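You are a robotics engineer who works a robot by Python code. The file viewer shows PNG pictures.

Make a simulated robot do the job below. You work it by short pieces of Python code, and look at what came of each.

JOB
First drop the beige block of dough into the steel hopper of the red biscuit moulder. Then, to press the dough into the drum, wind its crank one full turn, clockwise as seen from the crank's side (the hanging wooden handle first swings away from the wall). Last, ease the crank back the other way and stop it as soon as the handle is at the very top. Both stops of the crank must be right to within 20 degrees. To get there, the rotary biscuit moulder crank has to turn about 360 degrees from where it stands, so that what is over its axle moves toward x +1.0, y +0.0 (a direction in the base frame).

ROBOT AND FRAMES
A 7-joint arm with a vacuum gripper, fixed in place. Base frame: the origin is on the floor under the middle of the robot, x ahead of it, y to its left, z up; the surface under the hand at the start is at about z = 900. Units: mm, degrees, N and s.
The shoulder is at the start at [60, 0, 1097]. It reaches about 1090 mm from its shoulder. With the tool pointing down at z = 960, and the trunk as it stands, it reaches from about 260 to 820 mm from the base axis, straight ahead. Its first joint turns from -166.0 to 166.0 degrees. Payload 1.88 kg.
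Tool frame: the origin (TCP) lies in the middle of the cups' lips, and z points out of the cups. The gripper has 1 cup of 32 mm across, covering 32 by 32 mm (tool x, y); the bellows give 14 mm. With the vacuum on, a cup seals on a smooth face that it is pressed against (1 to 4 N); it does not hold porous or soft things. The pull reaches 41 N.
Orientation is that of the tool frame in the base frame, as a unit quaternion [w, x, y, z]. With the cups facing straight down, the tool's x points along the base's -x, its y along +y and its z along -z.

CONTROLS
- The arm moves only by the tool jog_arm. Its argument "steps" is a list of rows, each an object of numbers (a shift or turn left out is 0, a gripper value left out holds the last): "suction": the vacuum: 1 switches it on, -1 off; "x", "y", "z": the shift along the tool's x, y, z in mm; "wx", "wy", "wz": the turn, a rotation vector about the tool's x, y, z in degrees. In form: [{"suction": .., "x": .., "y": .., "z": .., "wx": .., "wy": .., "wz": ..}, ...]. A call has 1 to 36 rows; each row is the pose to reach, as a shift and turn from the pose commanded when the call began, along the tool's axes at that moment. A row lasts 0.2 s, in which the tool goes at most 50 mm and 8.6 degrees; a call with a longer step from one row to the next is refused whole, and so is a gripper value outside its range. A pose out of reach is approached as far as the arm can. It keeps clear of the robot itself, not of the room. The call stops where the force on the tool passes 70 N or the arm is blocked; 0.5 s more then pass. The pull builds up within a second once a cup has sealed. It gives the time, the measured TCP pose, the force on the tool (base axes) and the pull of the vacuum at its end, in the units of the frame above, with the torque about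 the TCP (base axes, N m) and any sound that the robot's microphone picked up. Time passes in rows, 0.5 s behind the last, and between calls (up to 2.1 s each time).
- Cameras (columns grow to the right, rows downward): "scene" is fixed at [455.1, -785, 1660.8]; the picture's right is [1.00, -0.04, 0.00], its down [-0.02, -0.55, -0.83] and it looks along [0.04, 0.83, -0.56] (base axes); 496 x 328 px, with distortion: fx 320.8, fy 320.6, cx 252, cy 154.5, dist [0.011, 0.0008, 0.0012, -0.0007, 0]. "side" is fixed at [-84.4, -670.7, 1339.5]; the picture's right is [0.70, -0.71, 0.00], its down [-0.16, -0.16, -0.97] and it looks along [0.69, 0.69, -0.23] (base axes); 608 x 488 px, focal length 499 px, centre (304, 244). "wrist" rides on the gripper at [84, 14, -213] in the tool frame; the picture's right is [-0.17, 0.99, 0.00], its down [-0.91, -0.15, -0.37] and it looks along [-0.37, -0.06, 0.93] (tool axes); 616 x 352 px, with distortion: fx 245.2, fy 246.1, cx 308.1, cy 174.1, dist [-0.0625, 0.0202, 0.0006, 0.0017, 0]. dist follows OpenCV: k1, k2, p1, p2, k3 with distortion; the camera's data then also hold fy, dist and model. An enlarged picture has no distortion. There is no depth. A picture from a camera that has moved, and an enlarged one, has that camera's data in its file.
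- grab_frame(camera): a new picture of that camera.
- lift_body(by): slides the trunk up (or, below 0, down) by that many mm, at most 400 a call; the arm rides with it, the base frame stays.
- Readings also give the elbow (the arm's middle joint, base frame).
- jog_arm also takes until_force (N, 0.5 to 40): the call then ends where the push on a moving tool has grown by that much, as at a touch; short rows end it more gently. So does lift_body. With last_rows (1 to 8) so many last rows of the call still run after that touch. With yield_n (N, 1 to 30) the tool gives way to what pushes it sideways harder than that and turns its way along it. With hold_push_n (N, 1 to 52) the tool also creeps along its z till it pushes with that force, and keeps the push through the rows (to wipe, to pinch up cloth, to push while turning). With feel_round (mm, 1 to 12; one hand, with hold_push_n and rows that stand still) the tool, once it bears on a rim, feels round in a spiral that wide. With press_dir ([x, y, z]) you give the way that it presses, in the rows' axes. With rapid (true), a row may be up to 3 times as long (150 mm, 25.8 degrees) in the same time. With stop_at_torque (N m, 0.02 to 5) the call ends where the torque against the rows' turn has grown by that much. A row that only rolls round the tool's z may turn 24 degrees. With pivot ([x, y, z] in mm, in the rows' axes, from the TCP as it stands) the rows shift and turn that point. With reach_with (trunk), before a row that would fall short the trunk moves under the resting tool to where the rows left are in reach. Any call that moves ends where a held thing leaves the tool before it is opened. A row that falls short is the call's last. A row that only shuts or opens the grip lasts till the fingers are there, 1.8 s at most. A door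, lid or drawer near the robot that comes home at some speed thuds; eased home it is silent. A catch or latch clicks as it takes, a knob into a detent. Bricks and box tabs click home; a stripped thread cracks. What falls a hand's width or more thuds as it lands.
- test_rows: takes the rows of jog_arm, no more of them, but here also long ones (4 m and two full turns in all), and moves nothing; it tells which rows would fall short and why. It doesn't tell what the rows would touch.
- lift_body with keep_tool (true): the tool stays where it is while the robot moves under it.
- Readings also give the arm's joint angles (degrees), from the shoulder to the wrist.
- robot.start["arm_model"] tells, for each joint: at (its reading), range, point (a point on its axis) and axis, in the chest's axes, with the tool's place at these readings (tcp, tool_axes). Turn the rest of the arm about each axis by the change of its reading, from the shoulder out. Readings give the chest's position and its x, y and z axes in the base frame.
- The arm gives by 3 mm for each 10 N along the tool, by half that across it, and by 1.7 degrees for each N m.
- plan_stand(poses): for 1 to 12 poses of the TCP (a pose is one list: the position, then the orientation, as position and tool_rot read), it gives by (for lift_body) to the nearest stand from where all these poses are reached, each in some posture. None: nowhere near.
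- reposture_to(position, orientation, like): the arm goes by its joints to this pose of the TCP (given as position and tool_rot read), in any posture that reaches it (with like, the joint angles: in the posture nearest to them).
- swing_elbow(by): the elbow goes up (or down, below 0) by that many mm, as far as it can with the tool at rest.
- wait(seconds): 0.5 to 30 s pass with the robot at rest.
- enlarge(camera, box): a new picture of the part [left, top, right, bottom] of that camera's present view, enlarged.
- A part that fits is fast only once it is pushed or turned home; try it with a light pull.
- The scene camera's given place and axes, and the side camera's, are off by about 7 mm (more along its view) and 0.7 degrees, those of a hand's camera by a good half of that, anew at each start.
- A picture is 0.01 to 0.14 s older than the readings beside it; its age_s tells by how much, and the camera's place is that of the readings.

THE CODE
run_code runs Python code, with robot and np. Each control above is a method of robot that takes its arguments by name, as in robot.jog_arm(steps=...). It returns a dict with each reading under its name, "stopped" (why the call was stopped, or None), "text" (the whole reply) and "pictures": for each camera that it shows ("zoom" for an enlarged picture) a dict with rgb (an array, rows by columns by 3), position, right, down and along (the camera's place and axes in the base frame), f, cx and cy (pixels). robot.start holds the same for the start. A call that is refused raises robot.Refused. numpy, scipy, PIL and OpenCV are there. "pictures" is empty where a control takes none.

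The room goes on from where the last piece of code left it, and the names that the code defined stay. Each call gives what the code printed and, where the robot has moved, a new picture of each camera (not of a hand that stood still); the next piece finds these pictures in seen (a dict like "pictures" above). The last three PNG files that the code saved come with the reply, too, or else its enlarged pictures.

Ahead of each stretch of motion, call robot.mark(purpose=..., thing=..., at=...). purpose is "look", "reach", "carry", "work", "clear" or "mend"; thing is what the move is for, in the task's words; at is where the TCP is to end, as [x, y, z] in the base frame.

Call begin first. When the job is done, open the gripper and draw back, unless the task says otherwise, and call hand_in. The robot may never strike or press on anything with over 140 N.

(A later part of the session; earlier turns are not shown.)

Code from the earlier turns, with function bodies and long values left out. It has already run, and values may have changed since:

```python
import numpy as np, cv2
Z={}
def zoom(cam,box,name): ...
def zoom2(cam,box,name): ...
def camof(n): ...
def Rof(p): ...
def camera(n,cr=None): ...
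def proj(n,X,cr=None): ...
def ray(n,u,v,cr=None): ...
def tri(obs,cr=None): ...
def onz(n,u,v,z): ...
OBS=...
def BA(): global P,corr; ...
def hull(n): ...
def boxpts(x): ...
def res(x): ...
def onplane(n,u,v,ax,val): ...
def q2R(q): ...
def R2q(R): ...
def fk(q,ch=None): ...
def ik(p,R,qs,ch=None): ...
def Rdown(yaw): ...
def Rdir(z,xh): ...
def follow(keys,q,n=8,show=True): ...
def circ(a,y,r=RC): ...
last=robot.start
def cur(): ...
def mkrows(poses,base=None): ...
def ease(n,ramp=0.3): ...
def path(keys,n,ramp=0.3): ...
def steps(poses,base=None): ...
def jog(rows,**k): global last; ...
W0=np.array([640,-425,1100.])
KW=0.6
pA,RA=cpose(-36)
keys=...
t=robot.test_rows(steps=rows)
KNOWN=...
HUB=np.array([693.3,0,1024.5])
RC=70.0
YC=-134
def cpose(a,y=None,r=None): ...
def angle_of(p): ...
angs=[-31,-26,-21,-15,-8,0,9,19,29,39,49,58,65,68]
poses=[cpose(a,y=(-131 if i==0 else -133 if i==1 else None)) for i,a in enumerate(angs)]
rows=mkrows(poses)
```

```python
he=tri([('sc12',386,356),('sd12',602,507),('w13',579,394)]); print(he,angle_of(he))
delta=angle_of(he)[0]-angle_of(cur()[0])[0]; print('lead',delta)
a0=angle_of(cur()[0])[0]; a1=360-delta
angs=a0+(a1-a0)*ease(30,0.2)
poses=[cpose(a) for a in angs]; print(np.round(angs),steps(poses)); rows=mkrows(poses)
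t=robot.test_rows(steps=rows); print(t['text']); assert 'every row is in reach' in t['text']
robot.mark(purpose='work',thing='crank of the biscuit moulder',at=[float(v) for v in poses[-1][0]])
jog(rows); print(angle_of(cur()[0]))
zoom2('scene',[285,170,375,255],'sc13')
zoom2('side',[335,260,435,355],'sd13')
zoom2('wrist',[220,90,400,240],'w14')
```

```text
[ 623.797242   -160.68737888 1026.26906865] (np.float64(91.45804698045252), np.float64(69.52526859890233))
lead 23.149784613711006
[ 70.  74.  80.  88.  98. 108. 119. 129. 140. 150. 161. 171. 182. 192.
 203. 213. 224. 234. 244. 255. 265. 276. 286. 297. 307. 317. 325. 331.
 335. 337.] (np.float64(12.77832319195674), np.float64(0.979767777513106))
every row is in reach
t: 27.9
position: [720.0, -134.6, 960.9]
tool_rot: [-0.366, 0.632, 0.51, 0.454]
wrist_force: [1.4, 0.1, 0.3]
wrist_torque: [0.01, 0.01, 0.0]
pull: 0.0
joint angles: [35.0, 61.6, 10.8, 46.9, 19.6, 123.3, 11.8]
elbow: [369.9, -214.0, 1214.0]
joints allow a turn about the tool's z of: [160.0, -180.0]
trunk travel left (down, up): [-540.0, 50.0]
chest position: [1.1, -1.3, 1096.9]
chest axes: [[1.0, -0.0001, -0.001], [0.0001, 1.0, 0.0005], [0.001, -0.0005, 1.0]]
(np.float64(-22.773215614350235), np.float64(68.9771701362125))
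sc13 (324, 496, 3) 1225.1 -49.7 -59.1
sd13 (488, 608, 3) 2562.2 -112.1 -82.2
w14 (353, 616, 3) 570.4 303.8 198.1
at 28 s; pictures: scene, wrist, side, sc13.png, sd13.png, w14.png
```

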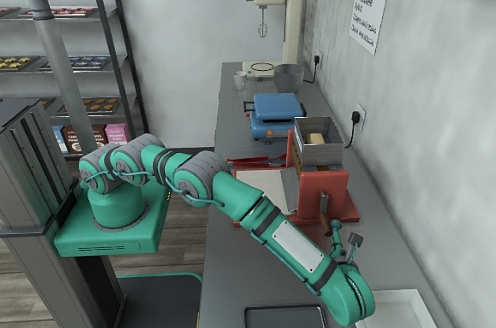

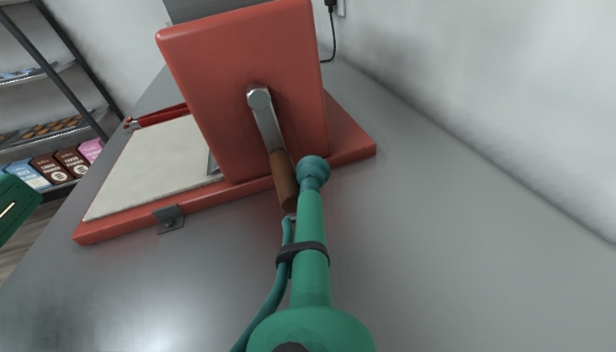

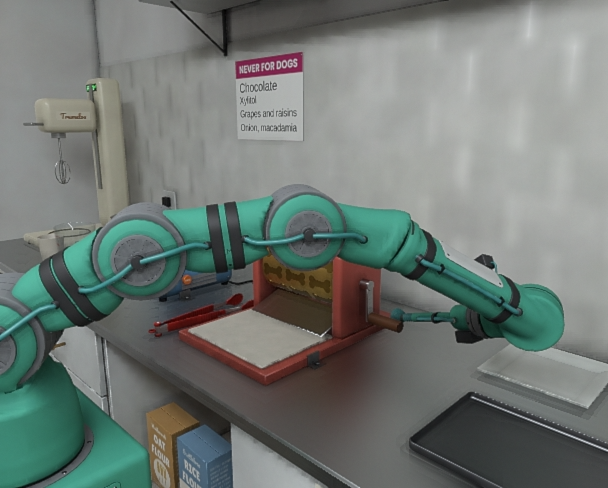

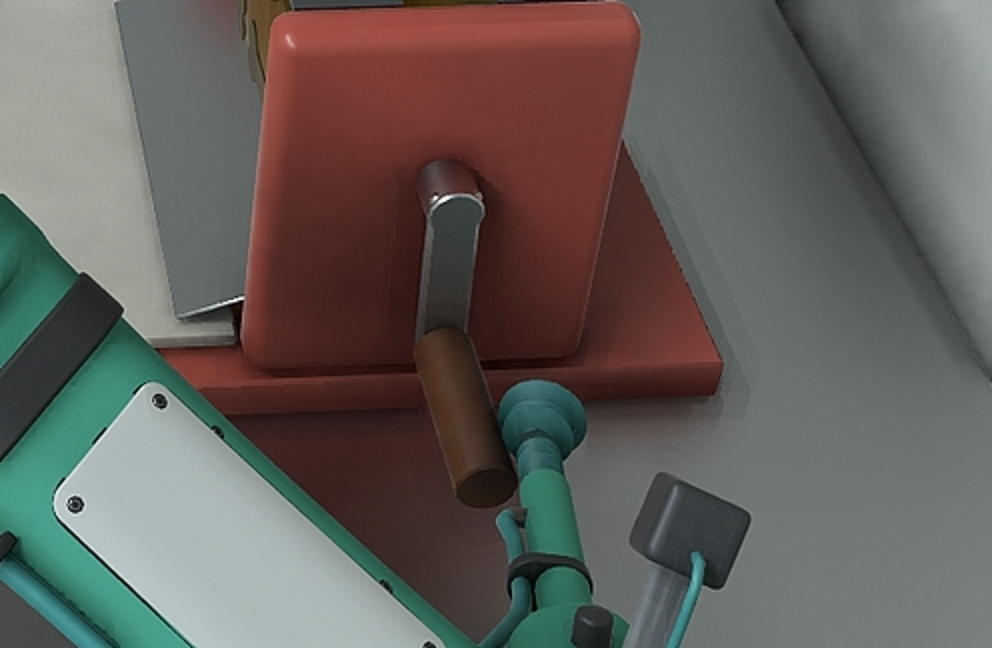

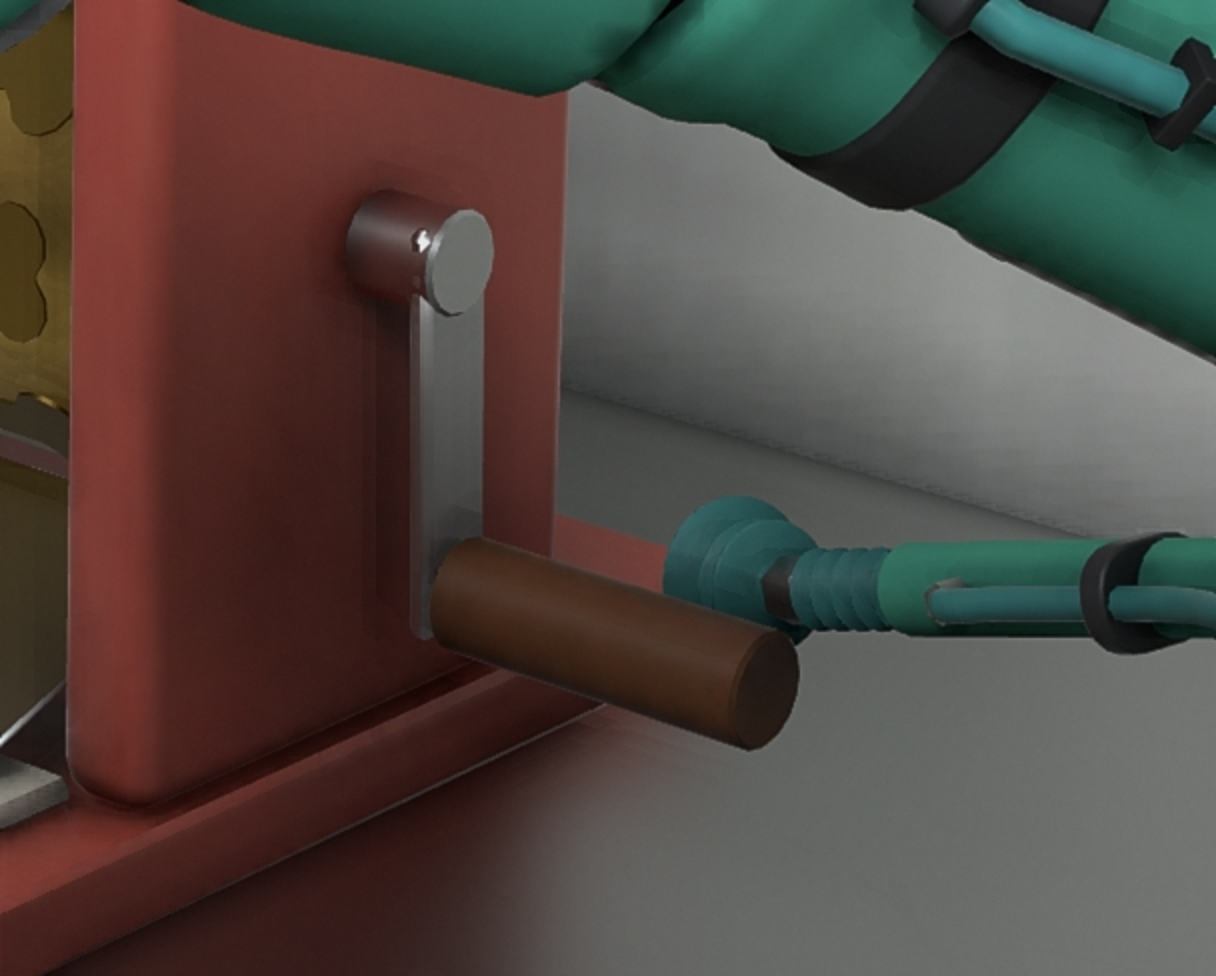

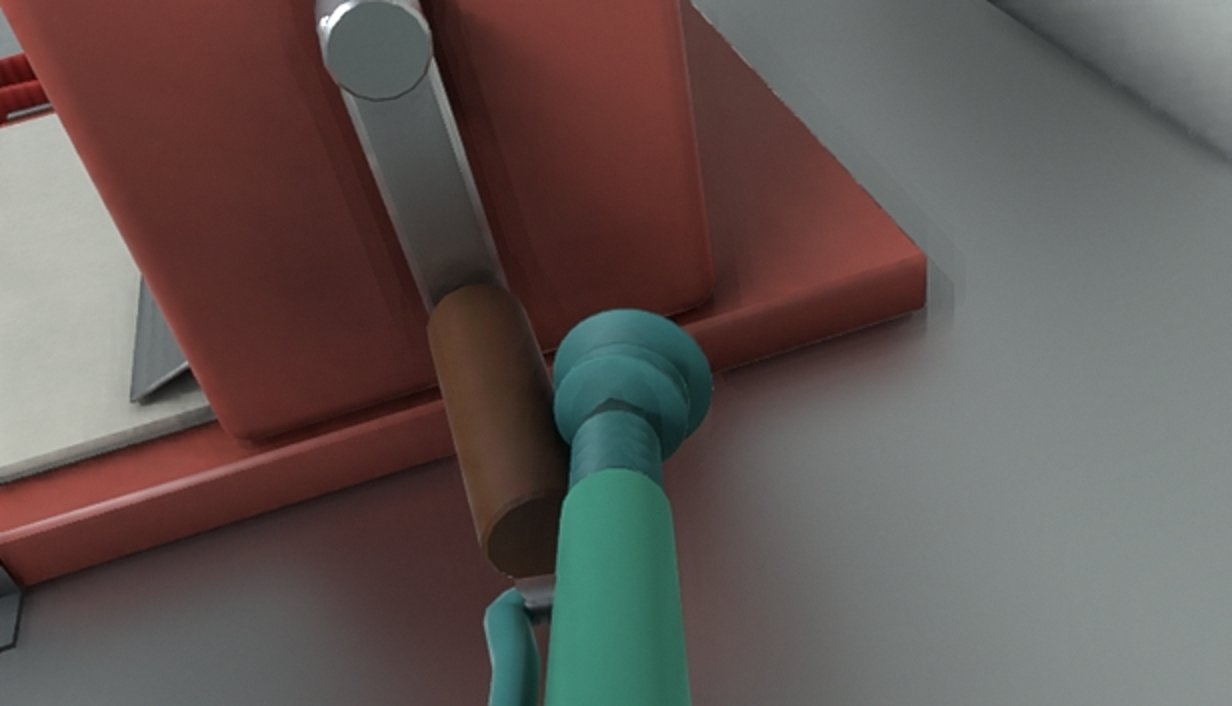

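```python
he=tri([('sc13',486,486),('sd13',766,690)]); print(he,angle_of(he),'start',angle_of(P['hend']))
ah=angle_of(he)[0]; Hc=circ(ah,YC)
def ppose(p):
    d=p-np.array([HUB[0],p[1],HUB[2]]); W=W0+KW*d+[0,p[1]+130,0]; return p,Rdir(p-W,[0,0,1])
loop=[(16,31),(32,36),(55,39),(82,39),(110,39),(136,39),(156,37),(165,34)]
poses=[ppose(Hc+r*np.array([np.cos(np.radians(t)),0,np.sin(np.radians(t))])) for t,r in loop]
aL=angle_of(poses[-1][0]); print(aL)
back=aL[0]+(-158.5-aL[0])*ease(26,0.22)
poses2=[cpose(a) for a in back]; print(back.round(0),steps(poses+poses2))
rows=mkrows(poses+poses2); t=robot.test_rows(steps=rows); print(t['text']); assert 'every row is in reach' in t['text']
assert abs(ah)<8
robot.mark(purpose='work',thing='crank of the biscuit moulder',at=[float(v) for v in poses2[-1][0]])
jog(rows); print(angle_of(cur()[0]))
zoom2('scene',[285,155,375,240],'sc14')
zoom2('side',[325,220,435,330],'sd14')
zoom2('wrist',[200,100,420,290],'w15')
```

```text
[ 695.44469275 -161.30352339  955.60313539] (np.float64(-1.7829864312449673), np.float64(68.93023763138137)) start (np.float64(0.37944124959201886), np.float64(69.12515747127365))
(np.float64(26.545773735016635), np.float64(68.59792170327142))
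[  25.   22.   17.   10.    2.   -7.  -15.  -24.  -32.  -41.  -49.  -58.
  -66.  -74.  -83.  -91. -100. -108. -117. -125. -134. -142. -149. -154.
 -157. -158.] (np.float64(18.86990785677401), np.float64(1.4280881119996902))
every row is in reach
t: 35.1
position: [719.1, -134.0, 1090.3]
tool_rot: [-0.404, 0.594, 0.478, 0.505]
wrist_force: [3.4, 0.0, -0.6]
wrist_torque: [0.02, 0.02, 0.07]
pull: 0.1
joint angles: [35.9, 56.8, 8.6, 47.1, 19.7, 137.1, 10.6]
elbow: [355.4, -211.8, 1251.5]
joints allow a turn about the tool's z of: [160.0, -180.0]
trunk travel left (down, up): [-540.0, 50.0]
chest position: [1.4, -1.3, 1097.0]
chest axes: [[1.0, 0.0, -0.0013], [0.0, 1.0, 0.0006], [0.0013, -0.0006, 1.0]]
(np.float64(-158.58999017074325), np.float64(70.67729479825893))
sc14 (324, 496, 3) 1223.9 -49.4 -1.7
sd14 (488, 608, 3) 2212.8 -33.2 106.5
w15 (353, 616, 3) 447.0 304.9 137.2
at 35 s; pictures: scene, wrist, side, sc14.png, sd14.png, w15.png
```

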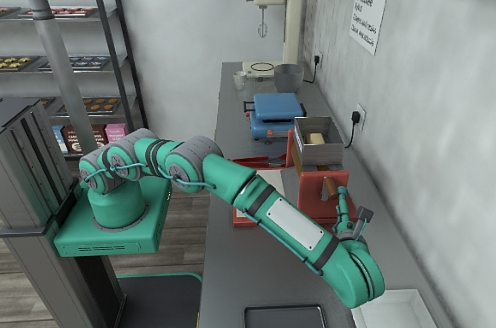

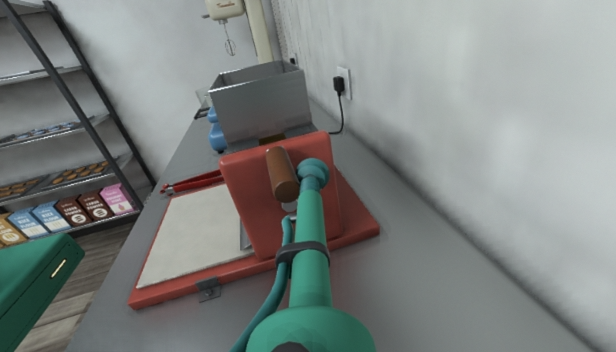

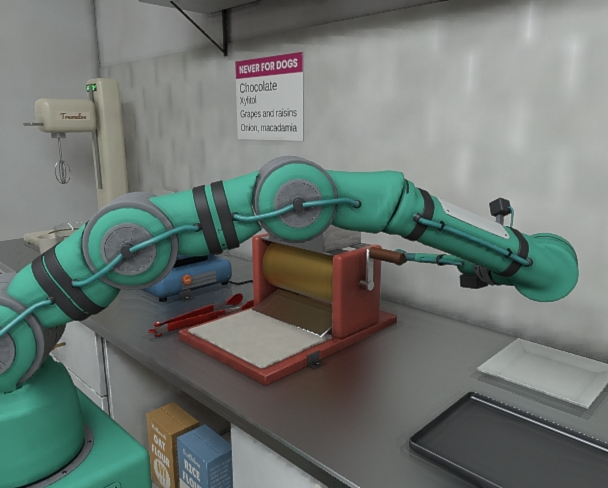

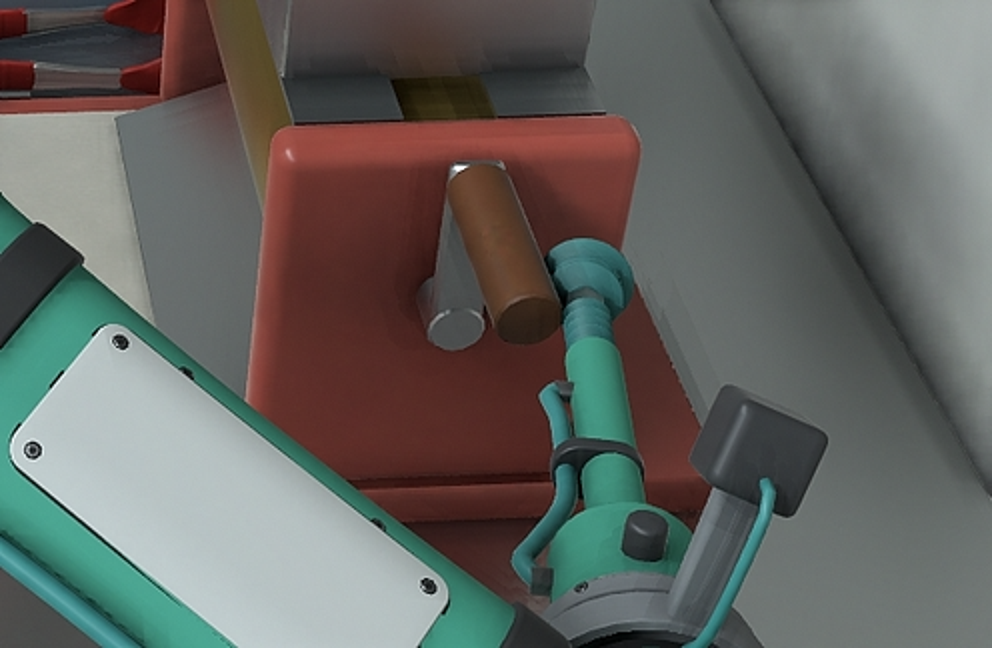

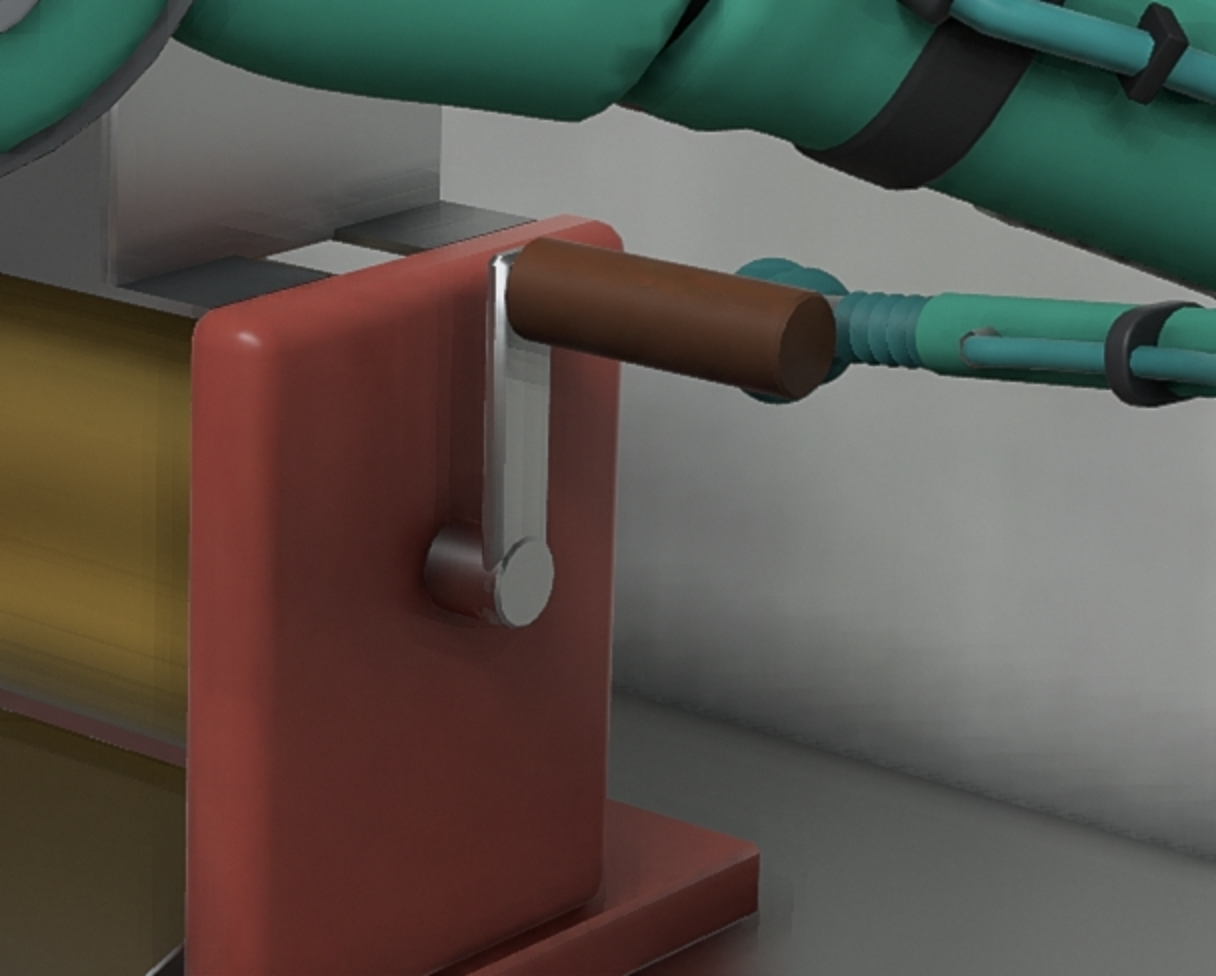

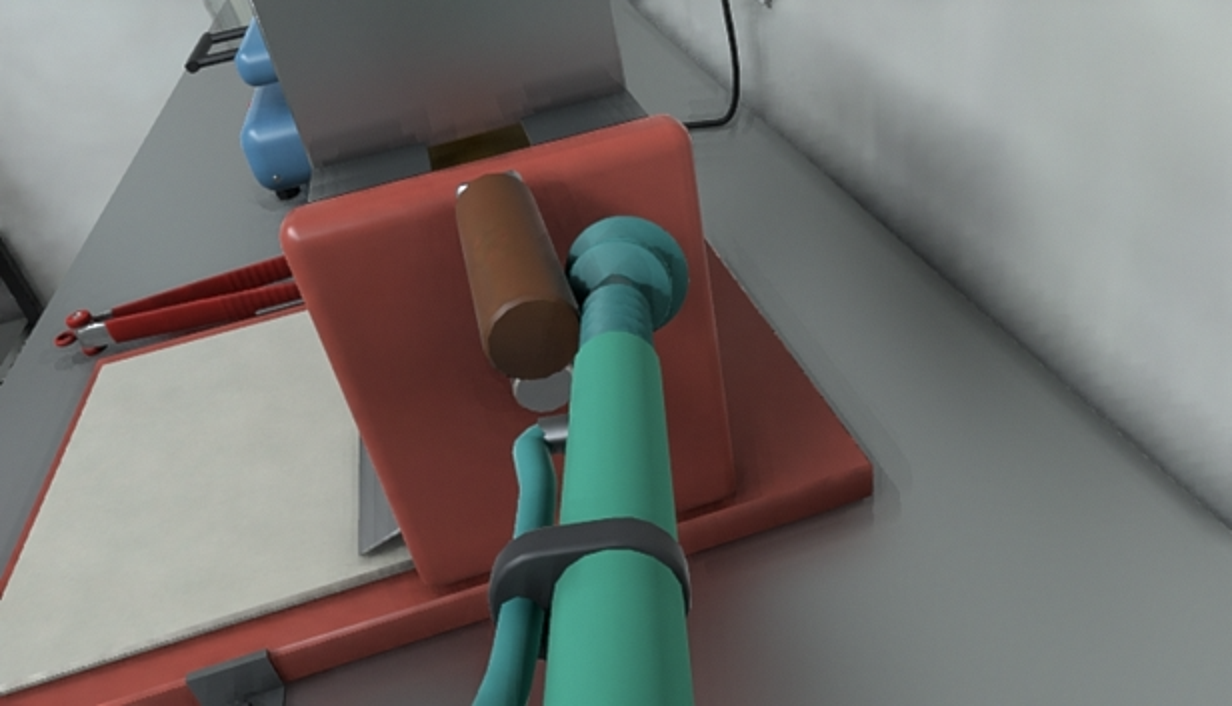

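```python
he=tri([('sc14',528,319),('sd14',807,346),('w15',534,339)]); print(he,angle_of(he))
p,R=cur()
keys=[cur(),(p+[12,-4,5],R),(p+[14,-35,55],Rdir([.25,.9,-.33],[0,0,1])),([695,-210,1210],Rdir([.25,.8,-.55],[0,0,1]))]
poses=path(keys,9,0.35); print(steps(poses),[a.round(0).tolist() for a,b in poses])
rows=mkrows(poses); t=robot.test_rows(steps=rows); print(t['text']); assert 'every row is in reach' in t['text']
robot.mark(purpose='clear',thing='crank of the biscuit moulder',at=[695,-210,1210])
jog(rows)
zoom2('scene',[275,105,375,240],'sc15')
zoom2('wrist',[160,40,460,330],'w16')
```

```text
[ 693.18130361 -160.62584809 1094.68970976] (np.float64(179.9031083615432), np.float64(70.18981011780939))
(np.float64(24.908237865075307), np.float64(4.30331018381584)) [[725.0, -135.0, 1092.0], [732.0, -143.0, 1103.0], [733.0, -154.0, 1121.0], [733.0, -165.0, 1139.0], [731.0, -177.0, 1159.0], [722.0, -190.0, 1178.0], [709.0, -200.0, 1195.0], [699.0, -207.0, 1206.0], [695.0, -210.0, 1210.0]]
every row is in reach
t: 37.4
position: [694.2, -210.9, 1210.3]
tool_rot: [-0.281, 0.708, 0.523, 0.383]
wrist_force: [0.4, -0.6, 0.7]
wrist_torque: [0.05, 0.0, 0.01]
pull: 0.0
joint angles: [39.2, 55.0, -4.1, 34.1, -0.8, 144.1, 24.8]
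elbow: [325.2, -215.6, 1307.5]
joints allow a turn about the tool's z of: [140.0, -190.0]
trunk travel left (down, up): [-540.0, 50.0]
chest position: [0.9, -1.3, 1097.0]
chest axes: [[1.0, 0.0, -0.0008], [0.0, 1.0, 0.0005], [0.0008, -0.0005, 1.0]]
sc15 (324, 496, 3) 770.5 72.7 119.0
w16 (353, 616, 3) 288.1 306.4 163.0
at 37 s; pictures: scene, wrist, side, sc15.png, w16.png
```

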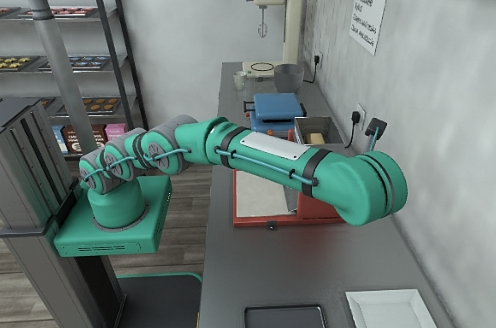

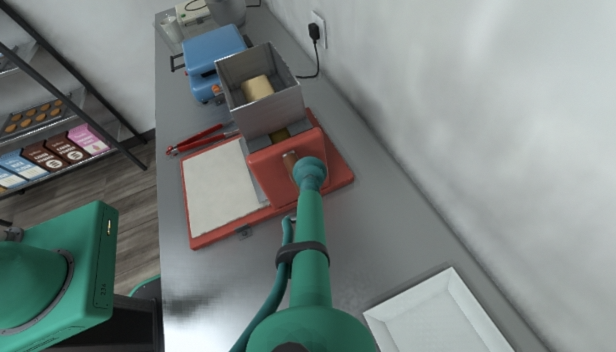

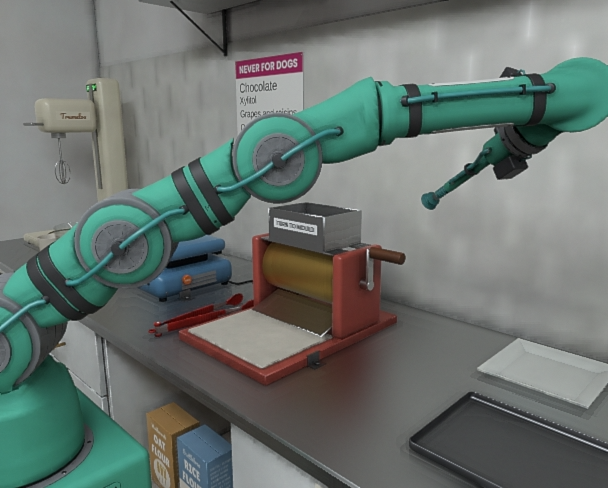

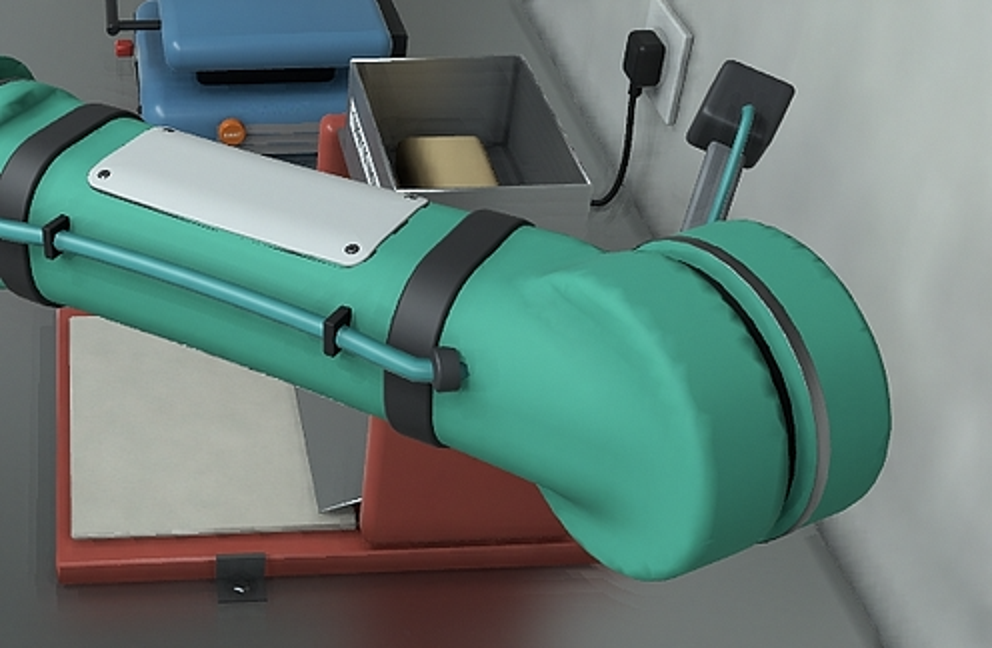

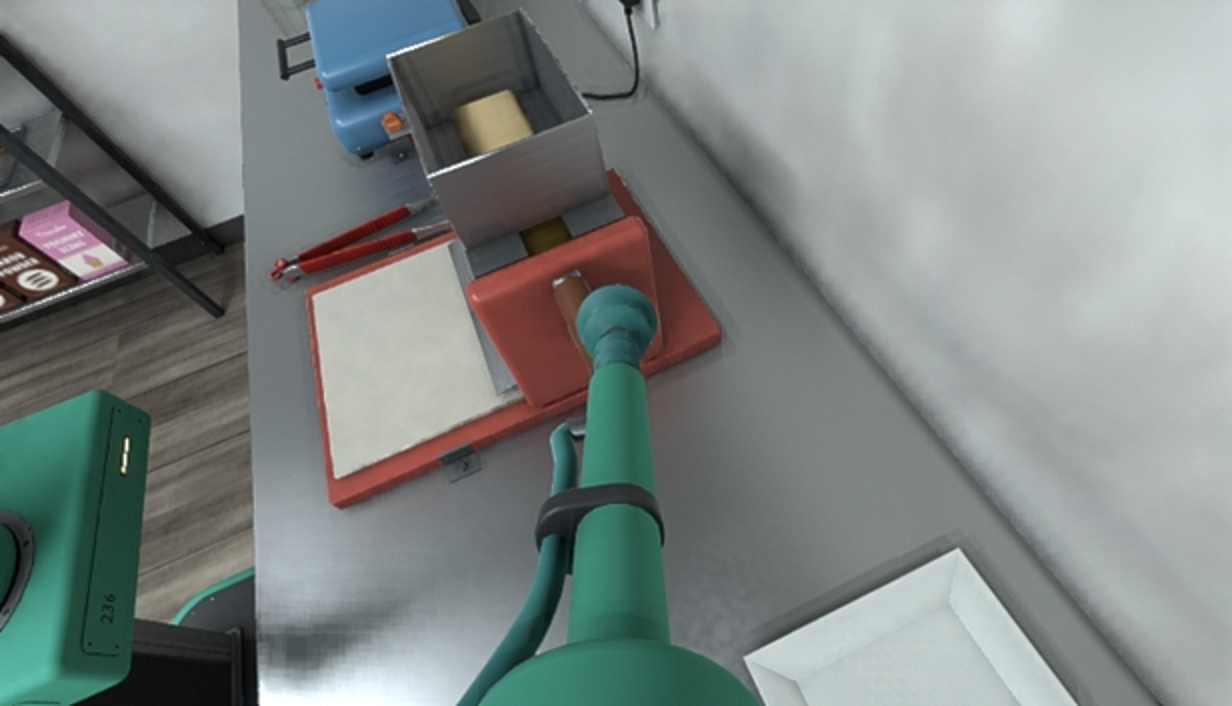

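```python
zoom2('side',[325,220,435,330],'sd15')
a=Z['sd14']['rgb'].astype(int); b=Z['sd15']['rgb'].astype(int)
t=cv2.matchTemplate(Z['sd15']['rgb'],Z['sd14']['rgb'][115:200,240:360],cv2.TM_CCOEFF_NORMED); print(cv2.minMaxLoc(t),(240,115))
```

```text
sd15 (488, 608, 3) 2212.8 -33.2 106.5
(-0.5392618179321289, 0.9921631217002869, (286, 179), (240, 115)) (240, 115)
at 37 s; pictures: sd15.png
```

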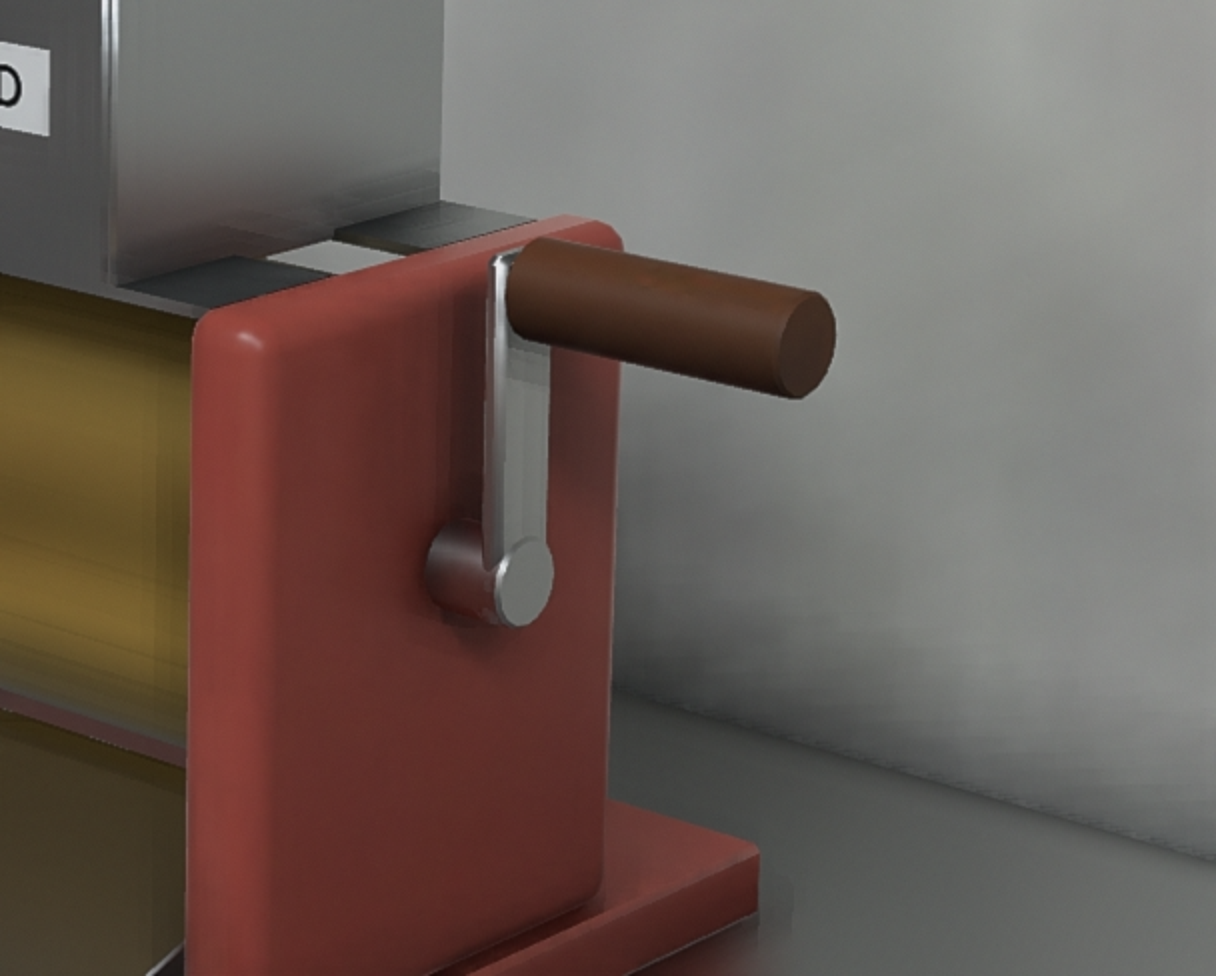

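Request:
hand_in()

```text
Handed in.
```

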